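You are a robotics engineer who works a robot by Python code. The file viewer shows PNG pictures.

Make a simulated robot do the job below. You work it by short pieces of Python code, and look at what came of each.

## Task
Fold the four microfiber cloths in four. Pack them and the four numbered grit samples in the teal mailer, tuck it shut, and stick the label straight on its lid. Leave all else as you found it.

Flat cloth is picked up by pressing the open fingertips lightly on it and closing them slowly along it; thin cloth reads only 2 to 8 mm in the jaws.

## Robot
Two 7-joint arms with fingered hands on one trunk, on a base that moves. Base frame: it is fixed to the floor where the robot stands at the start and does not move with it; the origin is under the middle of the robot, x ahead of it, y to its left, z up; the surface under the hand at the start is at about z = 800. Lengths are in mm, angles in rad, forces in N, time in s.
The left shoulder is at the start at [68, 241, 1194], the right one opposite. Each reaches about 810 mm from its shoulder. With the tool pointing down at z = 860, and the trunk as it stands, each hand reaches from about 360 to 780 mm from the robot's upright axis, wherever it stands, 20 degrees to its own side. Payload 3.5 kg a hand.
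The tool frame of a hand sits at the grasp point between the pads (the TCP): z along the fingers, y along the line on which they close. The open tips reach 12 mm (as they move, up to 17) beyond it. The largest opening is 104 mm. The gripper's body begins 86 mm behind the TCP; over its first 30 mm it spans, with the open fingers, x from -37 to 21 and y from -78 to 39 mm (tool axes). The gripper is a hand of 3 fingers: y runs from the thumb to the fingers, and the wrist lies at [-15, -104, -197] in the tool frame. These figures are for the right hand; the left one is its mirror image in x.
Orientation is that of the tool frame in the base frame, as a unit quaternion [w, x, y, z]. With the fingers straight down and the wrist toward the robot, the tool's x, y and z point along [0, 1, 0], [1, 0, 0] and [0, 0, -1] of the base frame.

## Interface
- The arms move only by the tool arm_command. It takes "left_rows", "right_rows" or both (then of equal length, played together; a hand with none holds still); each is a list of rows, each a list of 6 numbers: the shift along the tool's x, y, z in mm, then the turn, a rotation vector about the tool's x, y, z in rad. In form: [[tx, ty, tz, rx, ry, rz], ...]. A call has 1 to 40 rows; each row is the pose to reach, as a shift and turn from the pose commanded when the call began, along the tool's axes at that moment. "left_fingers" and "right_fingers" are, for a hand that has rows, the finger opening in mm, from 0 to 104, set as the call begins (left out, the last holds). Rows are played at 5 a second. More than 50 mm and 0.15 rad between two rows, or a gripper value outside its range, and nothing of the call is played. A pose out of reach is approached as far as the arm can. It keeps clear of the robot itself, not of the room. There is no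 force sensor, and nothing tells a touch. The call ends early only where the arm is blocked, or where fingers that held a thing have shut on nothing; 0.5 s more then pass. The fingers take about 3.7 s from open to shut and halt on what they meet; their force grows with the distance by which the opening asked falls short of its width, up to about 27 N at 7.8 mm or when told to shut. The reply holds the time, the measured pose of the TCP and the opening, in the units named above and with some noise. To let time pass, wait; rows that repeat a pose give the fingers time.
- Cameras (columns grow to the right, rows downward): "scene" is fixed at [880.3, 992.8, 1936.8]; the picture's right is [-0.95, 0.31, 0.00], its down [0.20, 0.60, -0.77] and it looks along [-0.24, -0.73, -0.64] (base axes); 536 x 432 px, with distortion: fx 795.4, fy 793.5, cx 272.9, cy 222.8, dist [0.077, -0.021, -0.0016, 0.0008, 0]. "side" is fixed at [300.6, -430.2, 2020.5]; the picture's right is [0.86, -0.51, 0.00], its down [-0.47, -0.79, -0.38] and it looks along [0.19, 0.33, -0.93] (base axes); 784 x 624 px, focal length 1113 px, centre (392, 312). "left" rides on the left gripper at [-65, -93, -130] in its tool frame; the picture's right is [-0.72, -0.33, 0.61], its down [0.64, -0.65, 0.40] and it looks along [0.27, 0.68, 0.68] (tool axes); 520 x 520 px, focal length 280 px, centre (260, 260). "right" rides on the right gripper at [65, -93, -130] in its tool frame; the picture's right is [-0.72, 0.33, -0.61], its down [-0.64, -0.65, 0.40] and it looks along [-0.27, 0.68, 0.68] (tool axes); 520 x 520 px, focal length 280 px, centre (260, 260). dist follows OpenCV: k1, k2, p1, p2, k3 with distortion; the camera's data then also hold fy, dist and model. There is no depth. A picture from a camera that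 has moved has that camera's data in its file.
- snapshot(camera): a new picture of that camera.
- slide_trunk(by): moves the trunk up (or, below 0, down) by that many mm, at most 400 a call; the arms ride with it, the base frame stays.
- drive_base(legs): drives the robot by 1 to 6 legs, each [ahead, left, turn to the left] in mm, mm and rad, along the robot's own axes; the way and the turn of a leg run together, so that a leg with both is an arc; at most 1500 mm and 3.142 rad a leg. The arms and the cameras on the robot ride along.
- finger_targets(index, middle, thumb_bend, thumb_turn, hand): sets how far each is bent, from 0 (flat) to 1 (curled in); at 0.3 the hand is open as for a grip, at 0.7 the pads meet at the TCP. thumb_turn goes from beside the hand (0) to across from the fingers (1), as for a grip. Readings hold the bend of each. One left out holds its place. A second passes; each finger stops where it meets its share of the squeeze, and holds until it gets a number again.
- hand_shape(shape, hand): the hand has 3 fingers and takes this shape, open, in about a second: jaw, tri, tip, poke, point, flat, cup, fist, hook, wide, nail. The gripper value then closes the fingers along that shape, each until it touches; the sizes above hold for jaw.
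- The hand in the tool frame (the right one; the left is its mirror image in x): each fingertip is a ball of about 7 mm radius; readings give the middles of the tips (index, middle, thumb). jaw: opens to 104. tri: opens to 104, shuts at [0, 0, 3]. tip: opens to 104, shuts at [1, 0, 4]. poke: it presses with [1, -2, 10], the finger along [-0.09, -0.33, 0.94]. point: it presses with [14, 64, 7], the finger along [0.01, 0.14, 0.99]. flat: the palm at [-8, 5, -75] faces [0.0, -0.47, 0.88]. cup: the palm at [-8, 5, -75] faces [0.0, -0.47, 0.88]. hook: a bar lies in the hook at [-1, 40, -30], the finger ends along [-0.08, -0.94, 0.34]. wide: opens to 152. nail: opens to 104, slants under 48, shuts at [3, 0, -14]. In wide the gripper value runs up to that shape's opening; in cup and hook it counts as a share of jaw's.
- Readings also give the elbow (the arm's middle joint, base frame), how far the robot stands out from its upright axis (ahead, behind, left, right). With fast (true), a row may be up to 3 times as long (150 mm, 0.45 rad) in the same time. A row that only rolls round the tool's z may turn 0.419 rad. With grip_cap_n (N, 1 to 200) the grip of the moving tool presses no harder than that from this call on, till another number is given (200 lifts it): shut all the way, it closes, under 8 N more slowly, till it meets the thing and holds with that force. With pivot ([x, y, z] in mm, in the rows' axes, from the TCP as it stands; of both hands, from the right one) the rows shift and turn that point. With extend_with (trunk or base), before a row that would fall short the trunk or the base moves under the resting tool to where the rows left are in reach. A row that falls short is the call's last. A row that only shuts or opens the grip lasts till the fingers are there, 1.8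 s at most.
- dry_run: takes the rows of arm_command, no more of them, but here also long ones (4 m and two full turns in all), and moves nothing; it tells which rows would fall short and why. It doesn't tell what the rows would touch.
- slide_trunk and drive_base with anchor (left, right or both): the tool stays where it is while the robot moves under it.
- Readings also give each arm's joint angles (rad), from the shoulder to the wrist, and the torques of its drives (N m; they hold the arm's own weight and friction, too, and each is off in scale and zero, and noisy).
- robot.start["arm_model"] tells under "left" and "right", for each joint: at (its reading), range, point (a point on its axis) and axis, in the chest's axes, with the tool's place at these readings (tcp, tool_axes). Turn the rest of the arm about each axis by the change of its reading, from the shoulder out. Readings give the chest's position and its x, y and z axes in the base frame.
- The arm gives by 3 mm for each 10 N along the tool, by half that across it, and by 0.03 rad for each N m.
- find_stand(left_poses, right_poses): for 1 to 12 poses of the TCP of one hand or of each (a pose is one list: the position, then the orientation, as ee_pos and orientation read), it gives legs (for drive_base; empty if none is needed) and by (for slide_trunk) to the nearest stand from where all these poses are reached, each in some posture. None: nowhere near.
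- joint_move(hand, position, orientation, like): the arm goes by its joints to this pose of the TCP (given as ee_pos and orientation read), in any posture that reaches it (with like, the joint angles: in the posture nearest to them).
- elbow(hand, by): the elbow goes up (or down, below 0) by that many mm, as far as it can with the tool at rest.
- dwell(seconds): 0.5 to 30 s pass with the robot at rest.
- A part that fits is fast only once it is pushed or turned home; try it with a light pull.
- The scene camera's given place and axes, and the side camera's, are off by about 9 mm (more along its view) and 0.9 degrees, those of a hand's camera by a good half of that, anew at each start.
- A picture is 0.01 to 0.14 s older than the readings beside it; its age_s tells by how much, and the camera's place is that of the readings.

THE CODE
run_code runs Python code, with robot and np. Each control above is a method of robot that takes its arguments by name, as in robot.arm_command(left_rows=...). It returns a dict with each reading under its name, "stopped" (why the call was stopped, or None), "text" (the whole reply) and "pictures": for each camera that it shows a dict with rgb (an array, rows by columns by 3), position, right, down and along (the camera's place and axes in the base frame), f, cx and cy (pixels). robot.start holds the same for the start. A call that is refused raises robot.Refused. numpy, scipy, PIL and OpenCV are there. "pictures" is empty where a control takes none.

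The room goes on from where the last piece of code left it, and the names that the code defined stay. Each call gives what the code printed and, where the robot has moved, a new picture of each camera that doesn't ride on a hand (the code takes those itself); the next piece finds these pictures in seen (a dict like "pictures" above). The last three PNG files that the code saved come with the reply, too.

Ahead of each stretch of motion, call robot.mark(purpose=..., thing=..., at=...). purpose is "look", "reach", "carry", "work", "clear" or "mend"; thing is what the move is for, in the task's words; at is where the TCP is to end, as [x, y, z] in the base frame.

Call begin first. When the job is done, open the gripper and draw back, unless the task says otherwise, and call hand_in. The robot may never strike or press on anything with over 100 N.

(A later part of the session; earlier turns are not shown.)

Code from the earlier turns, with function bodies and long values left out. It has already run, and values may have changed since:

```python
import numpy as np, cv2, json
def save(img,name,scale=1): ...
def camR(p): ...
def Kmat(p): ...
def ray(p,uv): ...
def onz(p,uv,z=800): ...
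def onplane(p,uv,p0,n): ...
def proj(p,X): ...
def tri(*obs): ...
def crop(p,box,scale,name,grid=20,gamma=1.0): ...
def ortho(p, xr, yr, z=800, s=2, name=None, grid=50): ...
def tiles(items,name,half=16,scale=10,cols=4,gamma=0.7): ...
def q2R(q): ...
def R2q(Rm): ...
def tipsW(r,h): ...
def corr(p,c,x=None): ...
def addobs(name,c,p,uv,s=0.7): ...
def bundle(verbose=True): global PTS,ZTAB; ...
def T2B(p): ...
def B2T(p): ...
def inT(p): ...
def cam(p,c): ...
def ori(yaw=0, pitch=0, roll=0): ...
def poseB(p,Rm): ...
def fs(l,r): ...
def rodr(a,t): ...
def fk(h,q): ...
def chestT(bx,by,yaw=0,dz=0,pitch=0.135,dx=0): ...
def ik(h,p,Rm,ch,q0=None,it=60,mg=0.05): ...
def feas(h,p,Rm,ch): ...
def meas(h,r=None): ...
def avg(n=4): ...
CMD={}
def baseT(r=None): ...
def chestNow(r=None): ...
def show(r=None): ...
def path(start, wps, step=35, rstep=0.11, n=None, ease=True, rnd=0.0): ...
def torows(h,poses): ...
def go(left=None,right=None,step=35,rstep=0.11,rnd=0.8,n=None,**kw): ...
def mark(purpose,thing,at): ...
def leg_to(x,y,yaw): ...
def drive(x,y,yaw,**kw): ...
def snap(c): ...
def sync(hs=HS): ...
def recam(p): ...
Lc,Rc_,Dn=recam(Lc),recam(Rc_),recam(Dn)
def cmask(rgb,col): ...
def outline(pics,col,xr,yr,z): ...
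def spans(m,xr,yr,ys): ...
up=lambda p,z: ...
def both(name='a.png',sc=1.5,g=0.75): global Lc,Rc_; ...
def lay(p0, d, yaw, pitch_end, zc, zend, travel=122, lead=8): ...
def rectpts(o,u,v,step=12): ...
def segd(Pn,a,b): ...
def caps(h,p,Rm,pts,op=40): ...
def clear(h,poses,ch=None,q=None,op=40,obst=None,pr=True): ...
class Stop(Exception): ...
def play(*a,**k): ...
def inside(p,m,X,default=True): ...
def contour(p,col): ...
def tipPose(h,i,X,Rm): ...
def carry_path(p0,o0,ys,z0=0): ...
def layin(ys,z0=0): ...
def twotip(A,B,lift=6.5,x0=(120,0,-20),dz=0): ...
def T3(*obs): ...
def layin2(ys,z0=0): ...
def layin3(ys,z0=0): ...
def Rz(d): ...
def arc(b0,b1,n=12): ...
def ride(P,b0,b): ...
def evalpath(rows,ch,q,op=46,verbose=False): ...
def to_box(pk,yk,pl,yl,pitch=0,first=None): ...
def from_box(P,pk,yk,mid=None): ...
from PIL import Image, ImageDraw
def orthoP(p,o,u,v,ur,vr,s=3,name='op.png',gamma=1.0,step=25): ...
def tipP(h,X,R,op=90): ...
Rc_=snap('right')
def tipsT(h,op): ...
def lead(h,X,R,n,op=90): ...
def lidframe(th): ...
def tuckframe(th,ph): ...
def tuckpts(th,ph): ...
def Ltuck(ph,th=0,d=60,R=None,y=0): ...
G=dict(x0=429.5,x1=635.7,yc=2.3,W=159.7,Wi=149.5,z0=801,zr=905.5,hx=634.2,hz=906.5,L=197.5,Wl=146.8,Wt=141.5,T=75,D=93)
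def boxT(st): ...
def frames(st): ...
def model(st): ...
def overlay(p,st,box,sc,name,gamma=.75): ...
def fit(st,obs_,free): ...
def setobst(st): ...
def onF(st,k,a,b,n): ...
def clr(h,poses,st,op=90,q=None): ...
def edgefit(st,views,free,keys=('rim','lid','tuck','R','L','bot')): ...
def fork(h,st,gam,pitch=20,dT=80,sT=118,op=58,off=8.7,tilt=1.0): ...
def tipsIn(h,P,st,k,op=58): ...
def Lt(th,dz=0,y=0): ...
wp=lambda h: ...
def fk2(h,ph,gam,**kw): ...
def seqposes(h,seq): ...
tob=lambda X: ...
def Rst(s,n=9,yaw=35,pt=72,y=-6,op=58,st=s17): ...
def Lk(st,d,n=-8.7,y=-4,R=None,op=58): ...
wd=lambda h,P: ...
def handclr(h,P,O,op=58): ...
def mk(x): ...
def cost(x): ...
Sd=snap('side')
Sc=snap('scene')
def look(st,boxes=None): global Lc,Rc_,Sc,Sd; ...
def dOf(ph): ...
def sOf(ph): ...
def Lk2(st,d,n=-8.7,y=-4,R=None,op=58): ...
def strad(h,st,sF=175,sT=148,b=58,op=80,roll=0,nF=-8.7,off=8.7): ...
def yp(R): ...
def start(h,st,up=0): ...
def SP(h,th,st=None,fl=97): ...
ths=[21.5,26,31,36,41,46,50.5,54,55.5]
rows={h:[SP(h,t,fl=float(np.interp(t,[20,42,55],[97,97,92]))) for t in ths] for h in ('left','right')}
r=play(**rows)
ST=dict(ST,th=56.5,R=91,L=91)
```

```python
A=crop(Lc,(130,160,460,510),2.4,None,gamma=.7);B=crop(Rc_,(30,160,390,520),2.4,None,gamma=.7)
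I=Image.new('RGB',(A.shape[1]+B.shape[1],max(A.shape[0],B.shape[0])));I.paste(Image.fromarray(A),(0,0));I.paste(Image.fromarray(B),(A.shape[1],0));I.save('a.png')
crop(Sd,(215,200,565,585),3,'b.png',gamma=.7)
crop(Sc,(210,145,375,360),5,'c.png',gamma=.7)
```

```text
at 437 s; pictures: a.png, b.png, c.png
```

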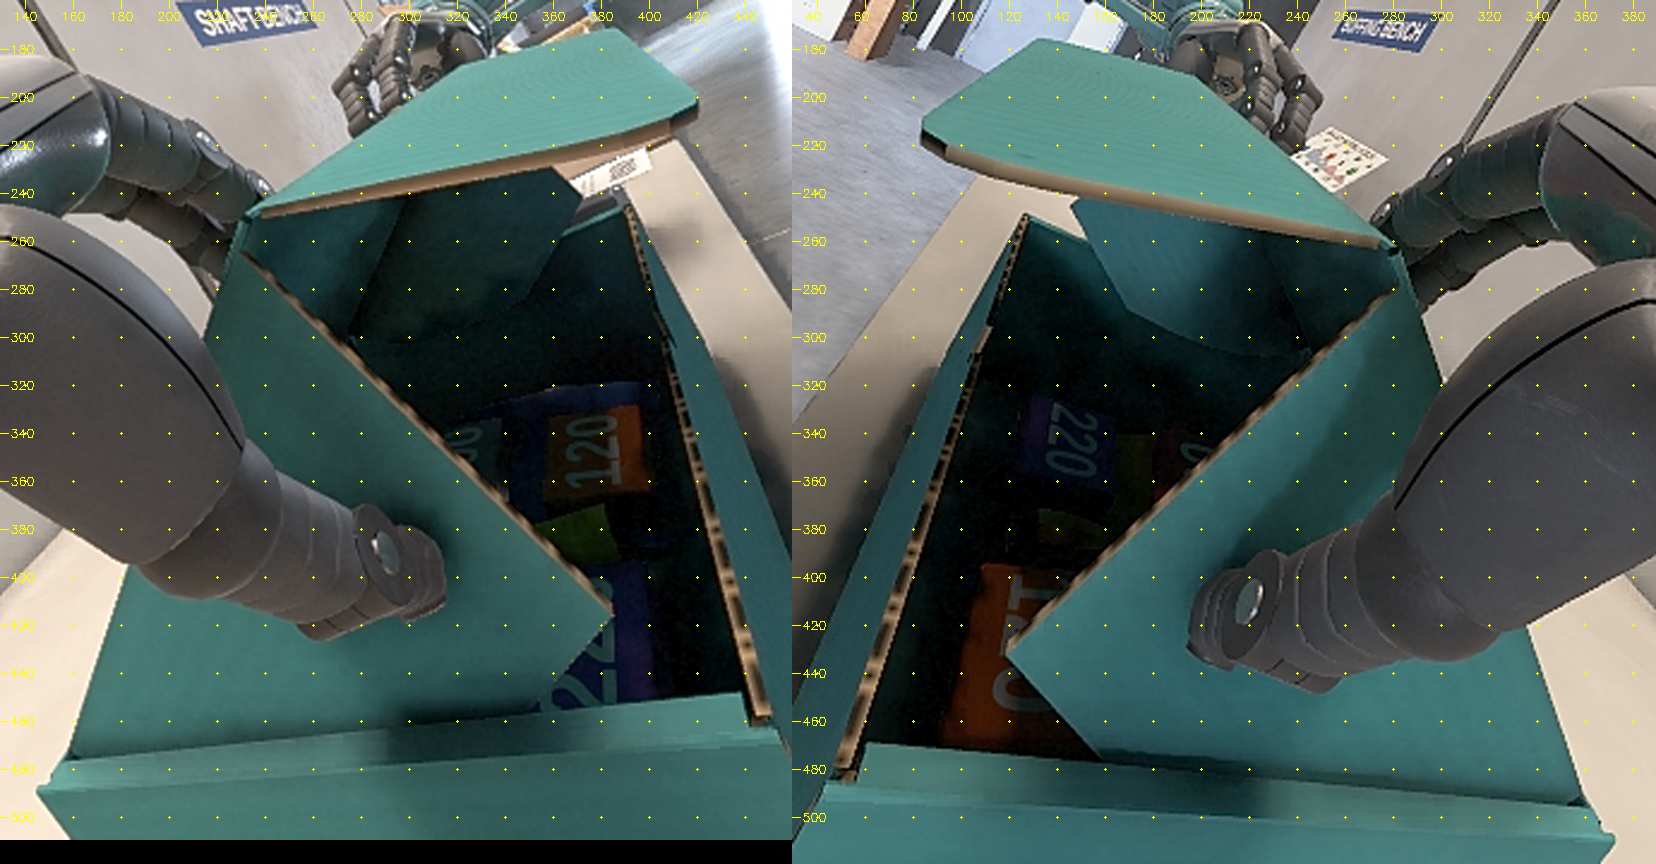

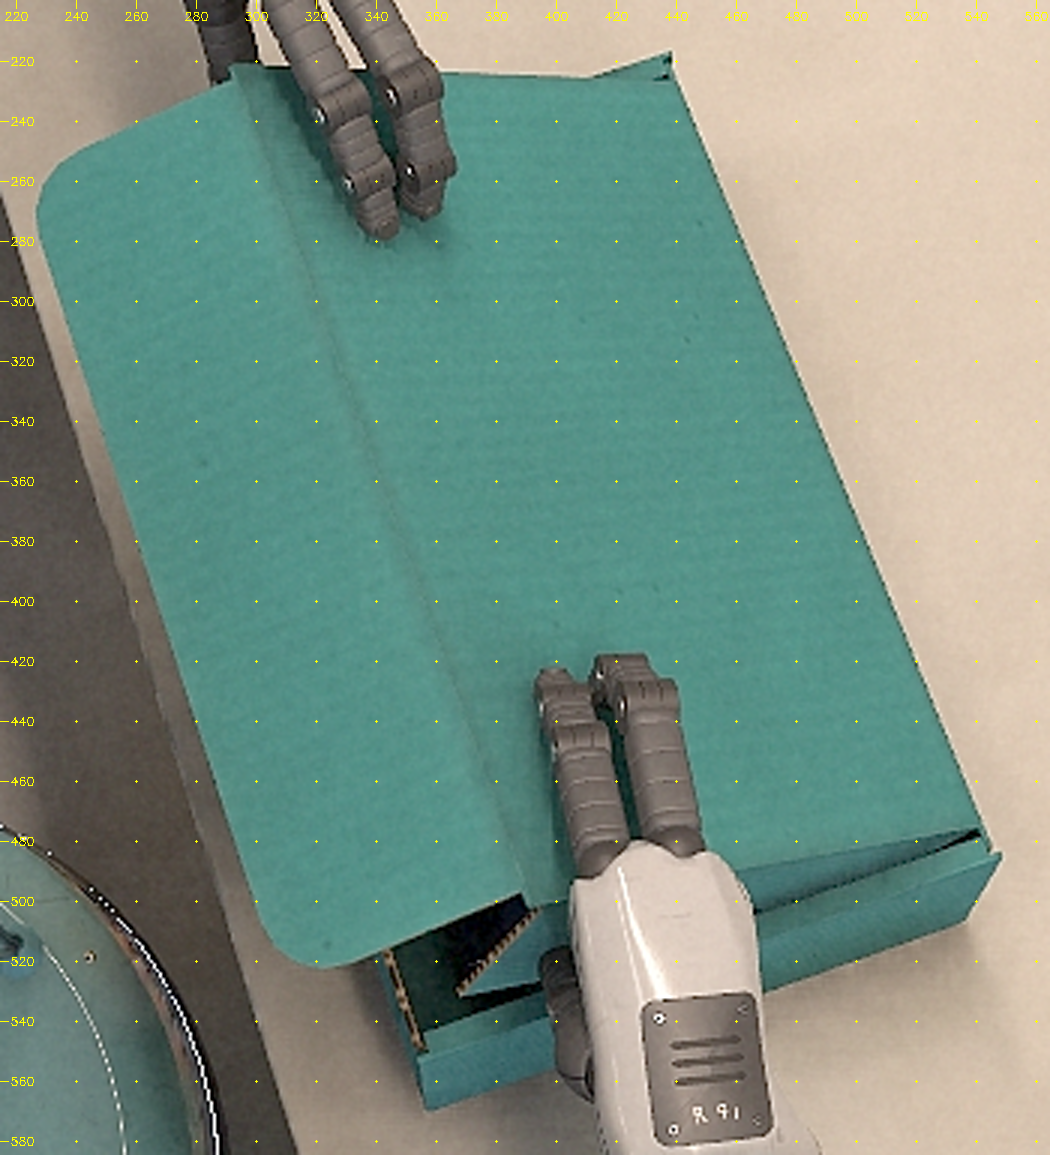

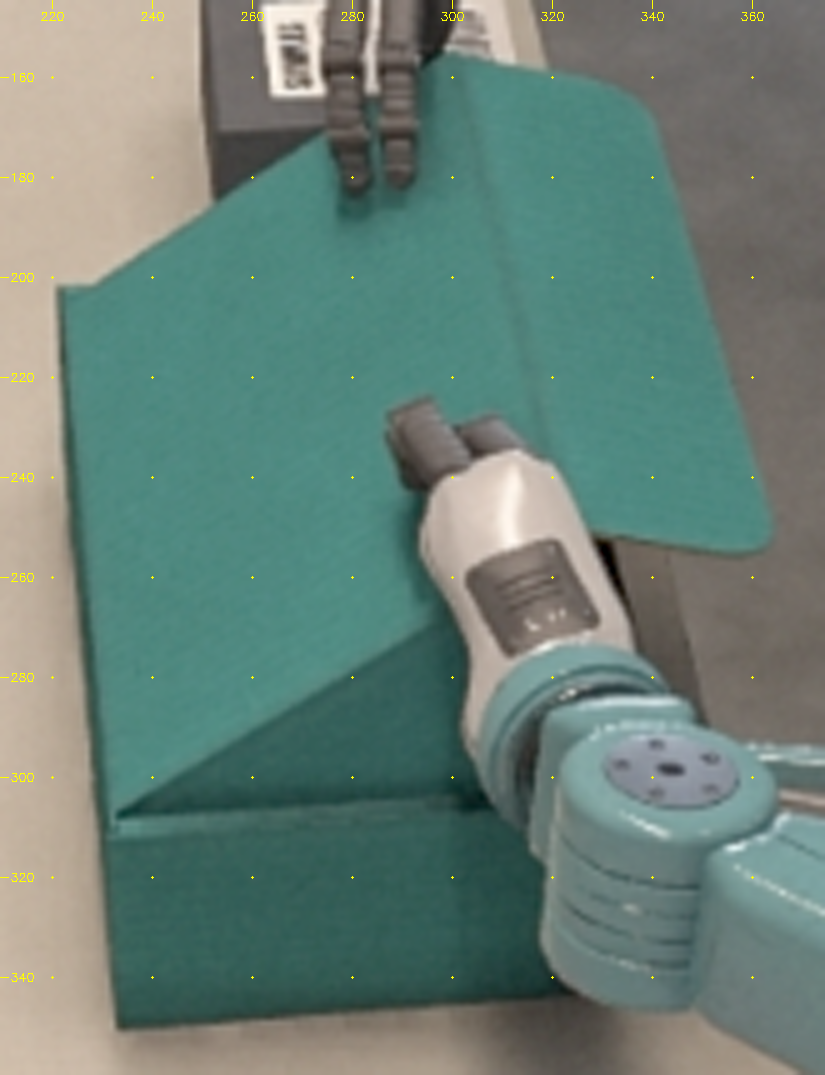

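```python
ptsT={'lidL':[(Lc,(230.5,248)),(Sd,(291.2,221.3)),(Rc_,(197,190))],
 'lidR':[(Rc_,(283,262)),(Sd,(390.5,502.3)),(Lc,(318,188)),(Sc,(299.3,155))],
 'rBL':[(Lc,(144.5,488)),(Sd,(438.3,216.8)),(Sc,(231,312))],
 'rBR':[(Rc_,(372.5,507)),(Sd,(548.3,484)),(Sc,(221,201.7))],
 'rFR':[(Rc_,(43.5,485)),(Sd,(353.5,550.5)),(Lc,(391.5,243))],
 'rFL':[(Lc,(451,459.5)),(Rc_,(126.5,248))]}
for k,v in ptsT.items(): print(k,tri(*v))
M=model(ST); print(np.round(M['lid'][1:3],1),np.round(M['rim'],1))
print(tipsIn('right',meas('right'),ST,'lid',op=80),tipsIn('left',meas('left'),ST,'lid',op=80))
```

```text
lidL (array([ 458.2,  149.4, 1025.4]), [1.5, 0.7, 1.7])
lidR (array([ 465.3, -143.7, 1024.1]), [1.3, 4.3, 4.1, 1.7])
rBL (array([622.5, 163.9, 905.1]), [0.4, 0.2, 0.3])
rBR (array([ 626.3, -154.3,  905.6]), [0.4, 0.3, 0.4])
rFR (array([ 420.4, -156. ,  906.9]), [1.5, 1.1, 0.8])
rFL (array([416.2, 160.4, 907.8]), [0.5, 0.5])
[[ 463.6 -145.1 1015.5]
 [ 457.4  148.4 1015.5]] [[ 424.9 -158.8  905.5]
 [ 418.2  160.5  905.5]
 [ 624.3  164.8  905.5]
 [ 631.  -154.5  905.5]
 [ 424.9 -158.8  905.5]]
[[169.0, -84.5, -11.4], [153.6, -88.1, -17.6], [153.1, -153.3, 51.7]] [[169.1, 86.1, -12.3], [153.7, 89.7, -18.4], [153.3, 154.6, 51.1]]
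at 437 s; pictures: none, as the robot has not moved
```

```python
G['hz']=907.3;G['L']=198.2
ST=dict(ST,dx=-11.2,dy=0.5,yaw=0.8,th=54.7,ph=53)
look(ST)
print(tipsIn('right',meas('right'),ST,'lid',op=80),tipsIn('left',meas('left'),ST,'lid',op=80))
def Rk(st,d,n=-8.7,y=-82,R=None,op=80,k='tuck'):
    F=frames(st)[k]; T_=tipsT('right',op)[:2]@R.T; mid=T_.mean(0)
    X=onF(st,k,d,y,n); ld=max((T_-mid)@F[3])
    return (X-mid-ld*F[3],R)
for th,ph,d,yw,pt,ro in ((55,53,10,70,40,15),(56,55,48,72,40,15),(57,75,48,72,40,10),(59,90,48,72,40,5),(62,106,48,70,40,0),(68,105,46,70,40,0),(73,103,42,70,40,0)):
    s_=dict(ST,th=th,ph=ph); P=Rk(s_,d,R=ori(yw,pt,ro))
    print(th,ph,np.round(P[0]),round(wd('right',P)),'tip',np.round(onF(s_,'tuck',79,0,0)),tipsIn('right',P,s_,'tuck',op=80),clr('right',[P],s_,op=80))
```

```text
[[165.8, -85.2, -7.6], [150.5, -88.7, -14.3], [147.4, -154.2, 54.7]] [[166.9, 85.3, -7.8], [151.6, 89.0, -14.4], [149.4, 153.6, 55.4]]
55 53 [ 433. -115. 1003.] 295 tip [385.   2. 997.] [[17.3, -80.4, -17.0], [2.7, -83.6, -8.7], [55.2, -149.5, 35.4]] ({'walls': (57, 'thumb'), 'disp': (135, 'wrist'), 'lid': (2, 'fing'), 'tuck': (-1, 'fing'), 'R': (25, 'thumb'), 'L': (215, 'fing')}, 0.0, array([ 249., -530., 1152.]))
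56 55 [ 396. -116.  986.] 278 tip [384.   2. 990.] [[55.1, -80.7, -17.7], [40.9, -83.3, -8.7], [93.5, -150.5, 33.5]] ({'walls': (52, 'thumb'), 'disp': (118, 'wrist'), 'lid': (34, 'fing'), 'tuck': (-1, 'fing'), 'R': (49, 'palm'), 'L': (221, 'fing')}, 0.1, array([ 232., -535., 1153.]))
57 75 [ 398. -116.  967.] 273 tip [397.   2. 962.] [[53.4, -80.2, -21.4], [42.6, -83.8, -8.7], [107.3, -150.3, 12.3]] ({'walls': (36, 'thumb'), 'disp': (103, 'wrist'), 'lid': (30, 'fing'), 'tuck': (1, 'fing'), 'R': (44, 'palm'), 'L': (218, 'fing')}, 0.0, array([ 227., -535., 1148.]))
59 90 [ 401. -116.  949.] 270 tip [411.   2. 942.] [[51.7, -79.7, -23.3], [44.3, -84.3, -8.7], [112.9, -150.2, -7.1]] ({'walls': (24, 'thumb'), 'disp': (89, 'wrist'), 'lid': (23, 'fing2'), 'tuck': (2, 'fing'), 'R': (40, 'palm'), 'L': (217, 'fing')}, 0.1, array([ 223., -535., 1140.]))
62 106 [ 407. -115.  929.] 267 tip [431.   2. 923.] [[49.7, -79.0, -24.2], [46.3, -85.0, -8.7], [112.9, -149.1, -31.5]] ({'walls': (17, 'thumb'), 'disp': (76, 'wrist'), 'lid': (14, 'fing2'), 'tuck': (2, 'fing'), 'R': (36, 'palm'), 'L': (215, 'fing')}, 0.1, array([ 211., -532., 1121.]))
68 105 [ 402. -115.  911.] 278 tip [429.   2. 903.] [[47.0, -79.0, -24.5], [45.0, -85.0, -8.7], [109.3, -149.1, -37.2]] ({'walls': (19, 'fing'), 'disp': (60, 'wrist'), 'lid': (10, 'fing2'), 'tuck': (3, 'fing'), 'R': (32, 'palm'), 'L': (215, 'fing')}, 0.0, array([ 208., -530., 1109.]))
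73 103 [ 399. -115.  897.] 285 tip [427.   2. 886.] [[42.6, -79.0, -24.6], [41.4, -85.0, -8.7], [104.2, -149.1, -40.5]] ({'walls': (7, 'fing'), 'disp': (49, 'wrist'), 'lid': (7, 'fing2'), 'tuck': (2, 'fing'), 'R': (31, 'palm'), 'L': (215, 'fing')}, 0.1, array([ 205., -527., 1101.]))
at 437 s; pictures: o1.png, o3.png
```

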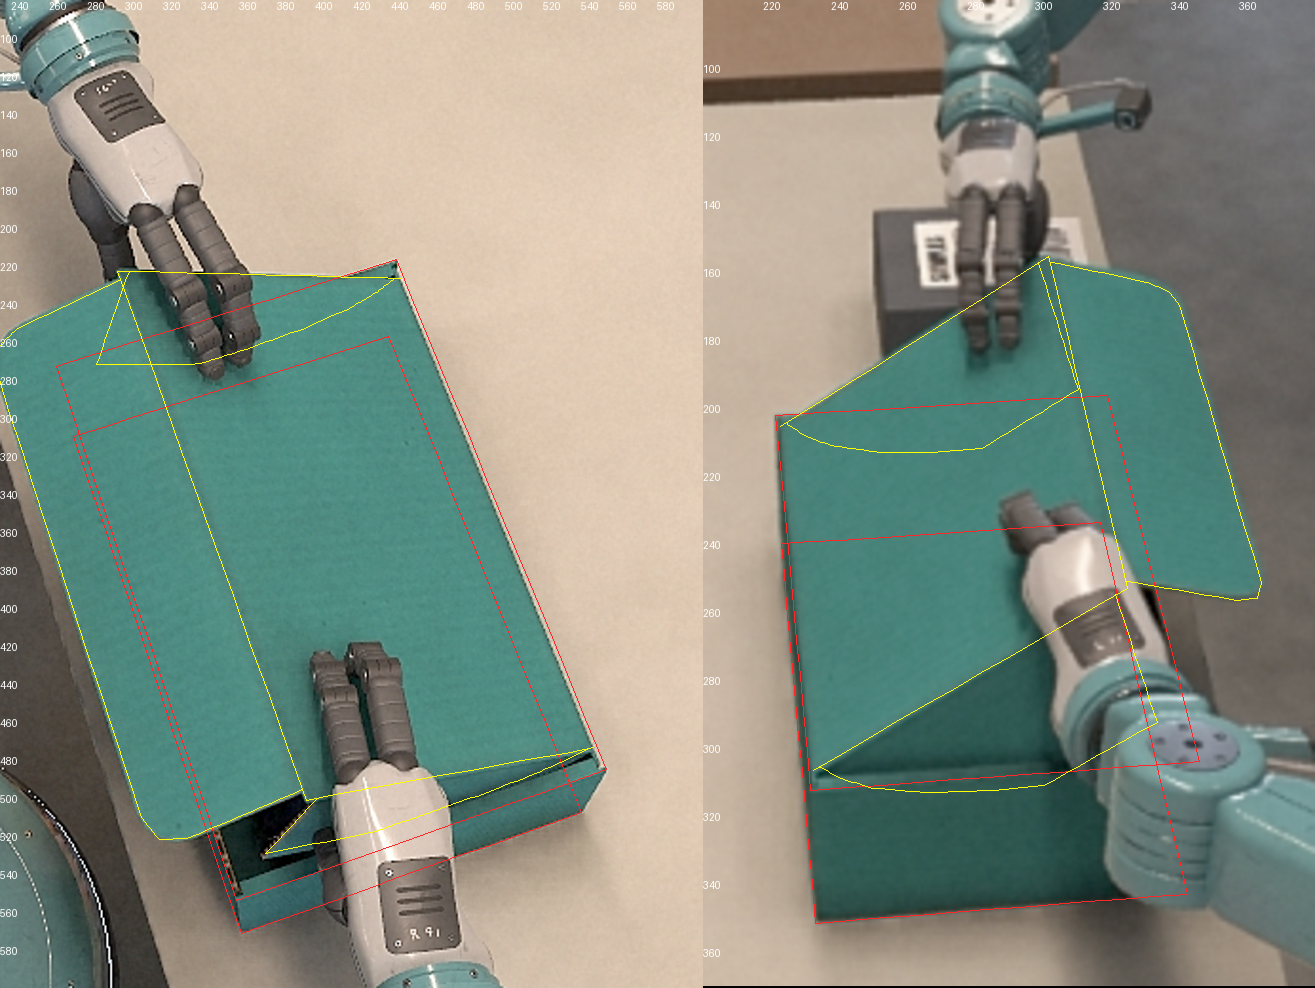

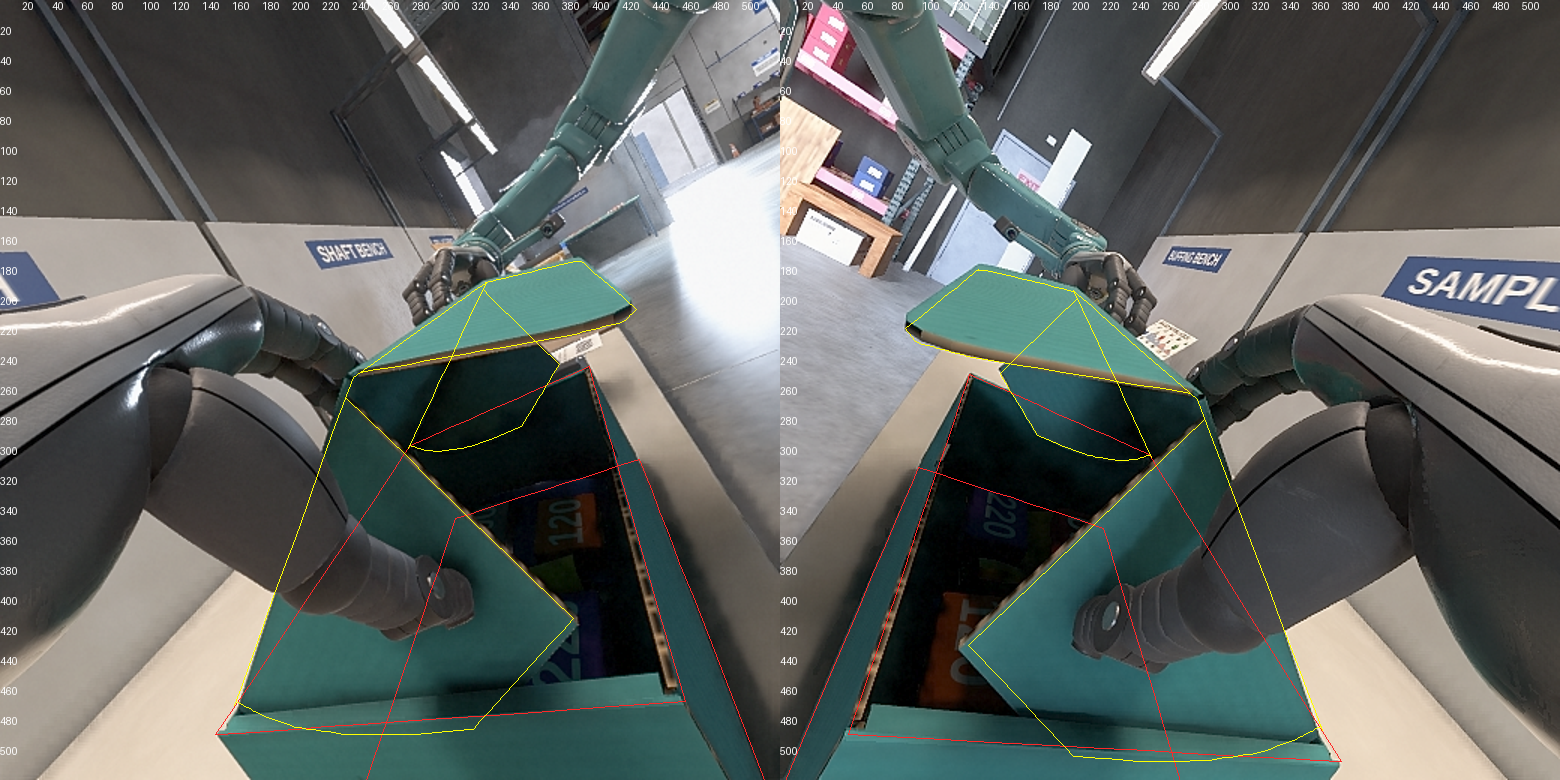

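```python
f_,Rb=boxT(ST)
RB=ori(-90+0.8+3.6,8,-3)
T_=tipsT('left',80)@RB.T; print(np.round(T_,1))
Xi=f_(np.array([[G['x1']+7.5,-110,886.]]))[0]
PB=(Xi-T_[0],RB); print(np.round(PB[0]),np.round(PB[0]+T_,1),wd('left',PB))
N=20
s55=dict(ST,th=55)
# right: lift off the lid, over the crease, onto the flap, fold a little
R1=ori(71,40,13)
wr=[Rk(s55,178,n=-14,R=R1,k='lid'),Rk(s55,14,n=-15,R=R1),Rk(s55,54,n=-10,R=R1),Rk(dict(ST,th=55.5,ph=62),54,R=ori(72,40,12)),Rk(dict(ST,th=56,ph=72),54,n=-8,R=ori(72,40,10))]
rr=path(CMD['right'],wr,step=20,n=9,rnd=.4)
rl=[CMD['left']]*8
wl=[(CMD['left'][0]+np.array([16,8,16]),CMD['left'][1]),((565,128,998),ori(-75,28,-10)),((638,55,958),ori(-83,14,-5)),((642,-45,925),RB),(PB[0]+np.array([5,0,3]),RB),PB]
rl+=path(CMD['left'],wl,step=30,n=14,rnd=.7)
rr+=[rr[-1]]*(len(rl)-len(rr))
print(clr('right',rr[:6],s55,op=80))
for i in range(8,len(rl)): print(i,np.round(rl[i][0]),round(wd('left',rl[i])),clr('left',[rl[i]],s55,op=80))
r=play(left=rl,right=rr,dry=True);print(r['text'][:200])
```

```text
[[ -2.6 -47.3   3.2]
 [ 14.4 -46.2   2.3]
 [ -3.7  46.4  -9.8]]
[636. -61. 883.] [[ 633.6 -107.9  886. ]
 [ 650.5 -106.8  885.1]
 [ 632.4  -14.1  873. ]] 534.0007611808137
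({'walls': (41, 'thumb'), 'disp': (120, 'wrist'), 'lid': (-5, 'fing'), 'tuck': (-5, 'fing'), 'R': (-5, 'thumb'), 'L': (215, 'fing')}, 0.1, array([ 229., -536., 1158.]))
8 [490. 129. 990.] 349 ({'walls': (43, 'thumb'), 'disp': (399, 'fing'), 'lid': (10, 'fing'), 'tuck': (33, 'fing'), 'R': (224, 'fing'), 'L': (4, 'thumb')}, 0.0, array([ 253.,  511., 1098.]))
9 [515. 131. 997.] 370 ({'walls': (52, 'thumb'), 'disp': (401, 'fing'), 'lid': (15, 'thumb'), 'tuck': (57, 'fing'), 'R': (226, 'fing'), 'L': (6, 'thumb')}, 0.1, array([ 277.,  502., 1100.]))
10 [544. 129. 998.] 396 ({'walls': (57, 'thumb'), 'disp': (396, 'fing'), 'lid': (7, 'thumb'), 'tuck': (78, 'thumb2'), 'R': (224, 'fing'), 'L': (7, 'thumb')}, 0.0, array([ 309.,  487., 1103.]))
11 [569. 122. 994.] 421 ({'walls': (56, 'thumb'), 'disp': (385, 'fing'), 'lid': (11, 'thumb'), 'tuck': (97, 'thumb2'), 'R': (216, 'fing'), 'L': (10, 'thumb')}, 0.1, array([ 340.,  467., 1107.]))
12 [589. 104. 985.] 440 ({'walls': (50, 'thumb'), 'disp': (366, 'fing'), 'lid': (15, 'thumb'), 'tuck': (93, 'cam'), 'R': (198, 'fing'), 'L': (15, 'thumb')}, 0.0, array([ 366.,  445., 1108.]))
13 [607.  86. 975.] 460 ({'walls': (48, 'thumb'), 'disp': (346, 'fing'), 'lid': (19, 'thumb'), 'tuck': (89, 'cam'), 'R': (179, 'fing'), 'L': (27, 'thumb')}, 0.0, array([ 390.,  419., 1111.]))
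14 [626.  67. 964.] 482 ({'walls': (52, 'thumb'), 'disp': (328, 'fing'), 'lid': (24, 'thumb'), 'tuck': (93, 'cam'), 'R': (160, 'fing'), 'L': (43, 'thumb')}, 0.1, array([ 412.,  390., 1116.]))
15 [637.  44. 955.] 497 ({'walls': (63, 'thumb2'), 'disp': (306, 'fing'), 'lid': (25, 'thumb'), 'tuck': (97, 'cam'), 'R': (137, 'fing'), 'L': (55, 'thumb2')}, 0.0, array([ 428.,  362., 1119.]))
16 [639.  18. 946.] 504 ({'walls': (76, 'thumb2'), 'disp': (280, 'fing'), 'lid': (20, 'thumb'), 'tuck': (96, 'cam'), 'R': (109, 'fing'), 'L': (71, 'thumb2')}, 0.0, array([ 437.,  339., 1120.]))
17 [641.  -9. 937.] 512 ({'walls': (84, 'fing'), 'disp': (252, 'fing2'), 'lid': (15, 'thumb'), 'tuck': (96, 'cam'), 'R': (81, 'fing'), 'L': (81, 'cam')}, 0.2, array([ 445.,  315., 1121.]))
18 [642. -35. 926.] 522 ({'walls': (57, 'fing'), 'disp': (225, 'fing2'), 'lid': (9, 'thumb'), 'tuck': (95, 'cam'), 'R': (54, 'fing'), 'L': (92, 'fore')}, 0.0, array([ 451.,  288., 1121.]))
19 [642. -52. 907.] 531 ({'walls': (36, 'fing'), 'disp': (204, 'fing2'), 'lid': (7, 'thumb'), 'tuck': (78, 'fore'), 'R': (34, 'fing'), 'L': (75, 'fore')}, 0.1, array([ 452.,  269., 1113.]))
20 [640. -59. 889.] 536 ({'walls': (25, 'fing'), 'disp': (193, 'fing2'), 'lid': (0, 'thumb2'), 'tuck': (65, 'fore'), 'R': (24, 'fing'), 'L': (62, 'fore')}, 0.1, array([ 450.,  260., 1104.]))
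21 [636. -61. 883.] 534 ({'walls': (20, 'fing'), 'disp': (189, 'fing2'), 'lid': (-3, 'thumb2'), 'tuck': (61, 'fore'), 'R': (18, 'fing2'), 'L': (58, 'fore')}, 0.1, array([ 449.,  261., 1101.]))
dry: every row is in reach
left fingertips at the last pose, as now bent (base frame): [[595.0, -241.0, 886.0], [612.0, -243.0, 886.0], [615.0, -148.0, 873.0]]
right fingertips at the last pose, as now bent (base frame): [[373.0, -161.0, 997.0], [389.0, -168.0, 995.0], [342.0, -227.0, 936.0]]
every row is in reach
left fingertips at the last pose, as now bent (base frame): [[595.0, -241.0, 886.0], [612.0, -243.0, 886.0], [615.0, -148.0, 873.0]]
right fingertips at the last pose, as now ben
at 437 s; pictures: scene, side
```

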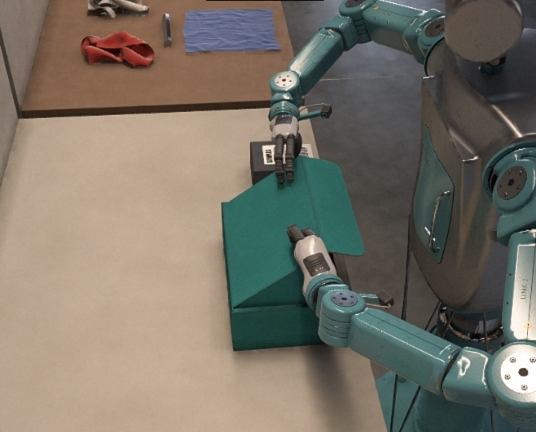

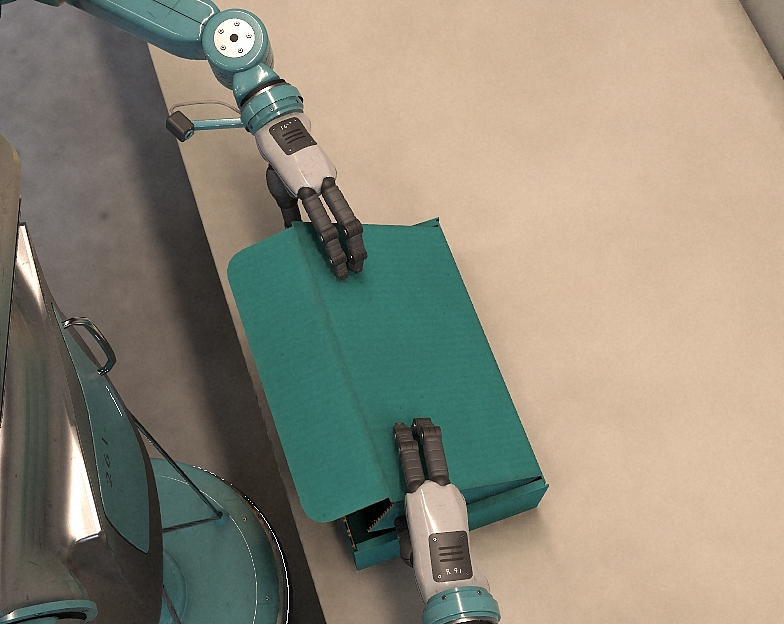

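```python
RB=ori(-90+0.8+1.0,8,-3); T_=tipsT('left',80)@RB.T
Xi=f_(np.array([[G['x1']+8,-112,889.]]))[0]; PB=(Xi-T_[0],RB); print(np.round(PB[0]+T_,1))
YR=-89
wr=[Rk(s55,176,n=-15,y=YR,R=R1,k='lid'),Rk(s55,12,n=-17,y=YR,R=R1),Rk(s55,56,n=-11,y=YR,R=R1),Rk(dict(ST,th=55.5,ph=62),56,y=YR,R=ori(72,40,12)),Rk(dict(ST,th=56,ph=72),55,y=YR,n=-8,R=ori(72,40,10))]
rr=path(CMD['right'],wr,step=20,n=9,rnd=.4)
rl=[CMD['left']]*7
wl=[(CMD['left'][0]+np.array([16,9,16]),CMD['left'][1]),((565,130,1000),ori(-76,28,-10)),((640,55,960),ori(-85,14,-5)),((645,-45,928),RB),(PB[0]+np.array([6,0,3]),RB),PB]
rl+=path(CMD['left'],wl,step=30,n=14,rnd=.7)
rr+=[rr[-1]]*(len(rl)-len(rr))
r=play(left=rl,right=rr,dry=True);assert 'every row' in r['text']
mark('work','mailer tuck flap',rr[-1][0])
r=play(left=rl,right=rr)
ST=dict(ST,th=56,ph=72);look(ST)
print(tipsIn('right',meas('right'),ST,'tuck',op=80))
```

```text
[[ 634.1 -109.9  889. ]
 [ 651.1 -109.5  888.1]
 [ 637.2  -16.2  876. ]]
dry: every row is in reach
left fingertips at the last pose, as now bent (base frame): [[595.0, -243.0, 889.0], [612.0, -246.0, 889.0], [619.0, -151.0, 877.0]]
right fingertips at the last pose, as now bent (base frame): [[371.0, -168.0, 996.0], [387.0, -175.0, 994.0], [340.0, -234.0, 935.0]]
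t 441.3 stopped None base [92.5 -2.7  0.8] chest [ 144.3   -1.7 1198.1] pitch 0.134
  left [638.3 -62.5 886.6] err [-0.5  0.2  0.8] [ 0.  -0.1 -0.1] open 78.5 tips [[-6.0, 47.8, 3.3], [11.2, 47.4, 3.1], [0.1, -47.8, 2.4]] elbow [ 448.9  250.6 1100. ]
  right [ 393.4 -122.3  967.8] err [ 0.   1.  -0.4] [-0.2 -0.2  0.3] open 79.4 tips [[5.5, 47.5, 4.3], [-10.7, 47.1, 2.5], [0.2, -46.9, 2.4]] elbow [ 221.7 -537.  1154. ]
[[61.3, -86.1, -19.7], [49.7, -89.6, -7.8], [112.2, -156.5, 18.0]]
at 441 s; pictures: scene, side, o1.png, o3.png
```

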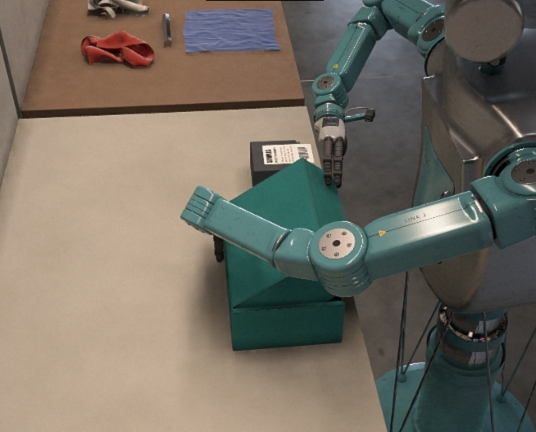

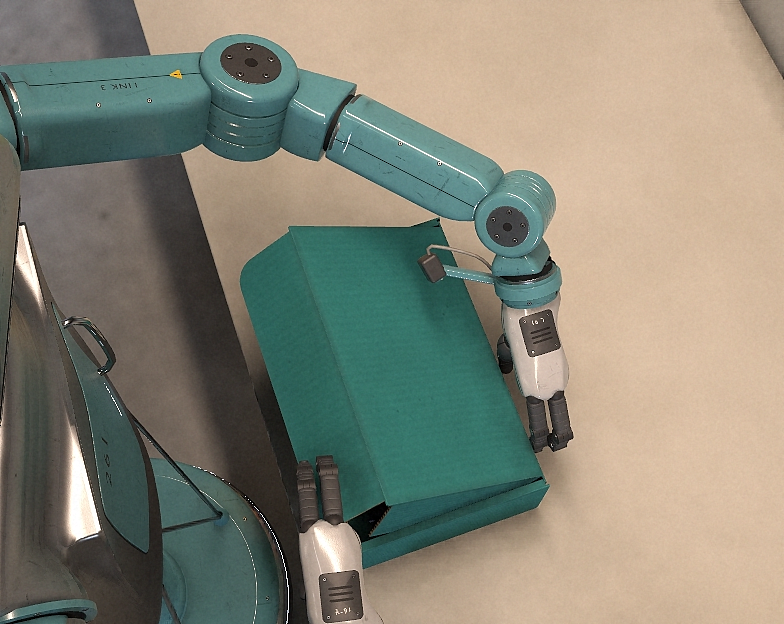

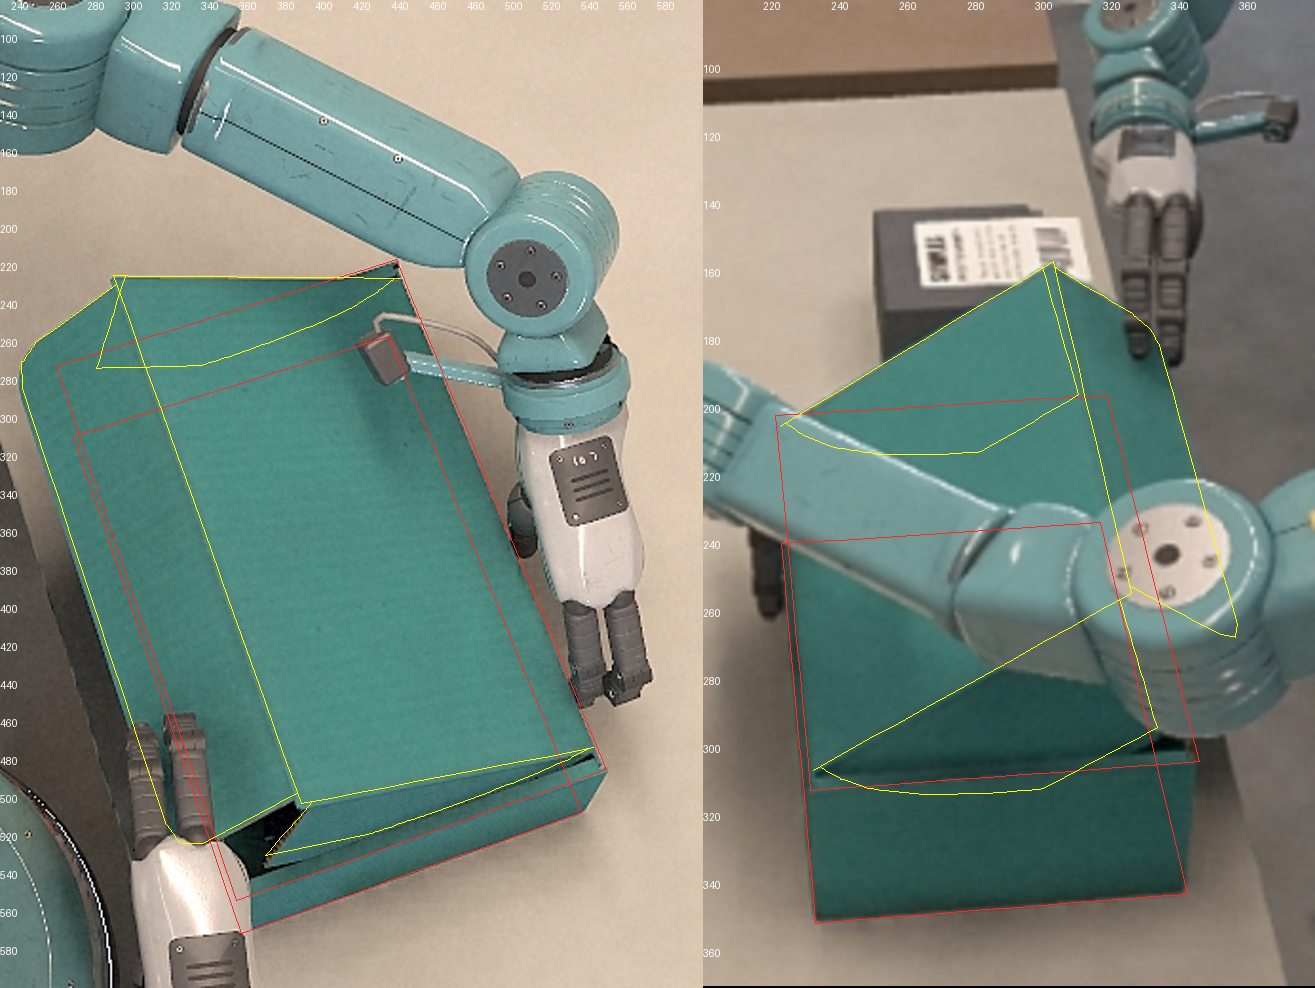

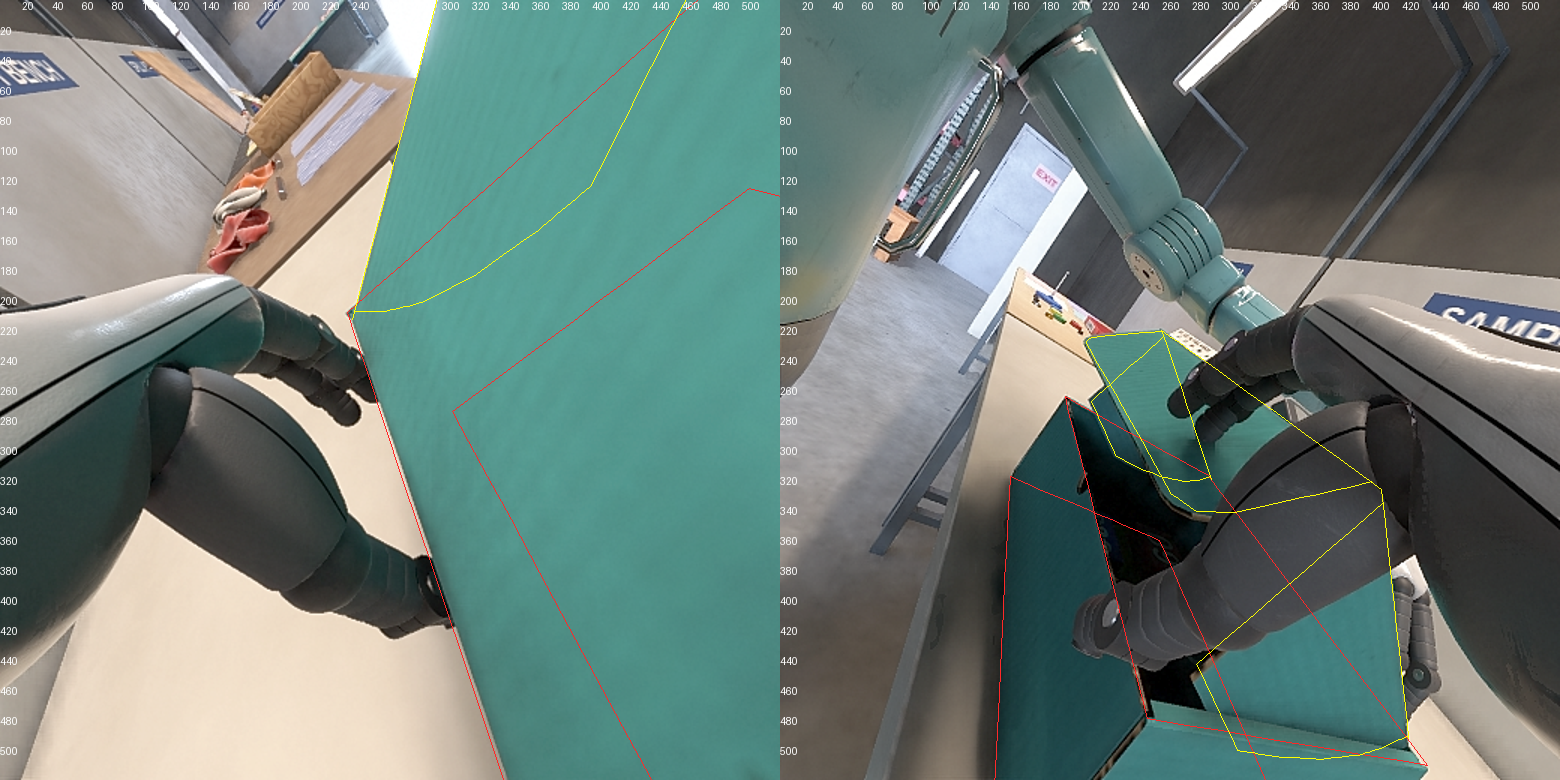

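```python
keys=[(56.5,77,54,-7.5,72,9),(57.5,84,53,-6.5,72,7),(58.5,91,52,-5,71.5,5),(60,97,52,-4,71,3),(61,102,51,-3,70.5,1),(62,105,51,-2.5,70,0),(62.3,106,51,-2.5,70,0)]
rr=[Rk(dict(ST,th=a,ph=b),d,n=n,y=YR,R=ori(yw,40,ro)) for a,b,d,n,yw,ro in keys]
r=play(right=rr,dry=True);assert 'every row' in r['text']
mark('work','mailer tuck flap',rr[-1][0])
r=play(right=rr)
print(meas('left')[0]-CMD['left'][0],r['left_fingertips'])
ST=dict(ST,th=62.3,ph=106);look(ST)
print(tipsIn('right',meas('right'),ST,'tuck',op=80))
crop(Rc_,(120,200,400,520),3.2,'a.png',gamma=.7);
```

```text
dry: every row is in reach
right fingertips at the last pose, as now bent (base frame): [[392.0, -171.0, 951.0], [405.0, -181.0, 952.0], [358.0, -236.0, 891.0]]
t 443.2 stopped None base [92.5 -2.7  0.8] chest [ 144.1   -1.8 1198.1] pitch 0.134
  left [638.9 -62.5 887. ] err [0.1 0.3 1.2] [-0.1 -0.2  0.3] open 79.7 tips [[-6.0, 47.8, 3.3], [11.2, 47.4, 3.1], [0.1, -47.8, 2.4]] elbow [ 448.9  250.6 1100. ]
  right [ 410.4 -120.5  924.6] err [-1.5  1.5  0.4] [ 0.4 -0.3  0.4] open 80.9 tips [[5.5, 47.5, 4.3], [-10.6, 48.0, 3.9], [0.2, -46.9, 2.4]] elbow [ 215.7 -532.2 1125. ]
[0.1 0.3 1.2] [[-6.0, 47.8, 3.3], [11.2, 47.4, 3.1], [0.1, -47.8, 2.4]]
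[[52.3, -84.6, -20.0], [49.1, -90.5, -4.4], [115.9, -154.4, -26.7]]
at 443 s; pictures: scene, side, o1.png, o3.png, a.png
```

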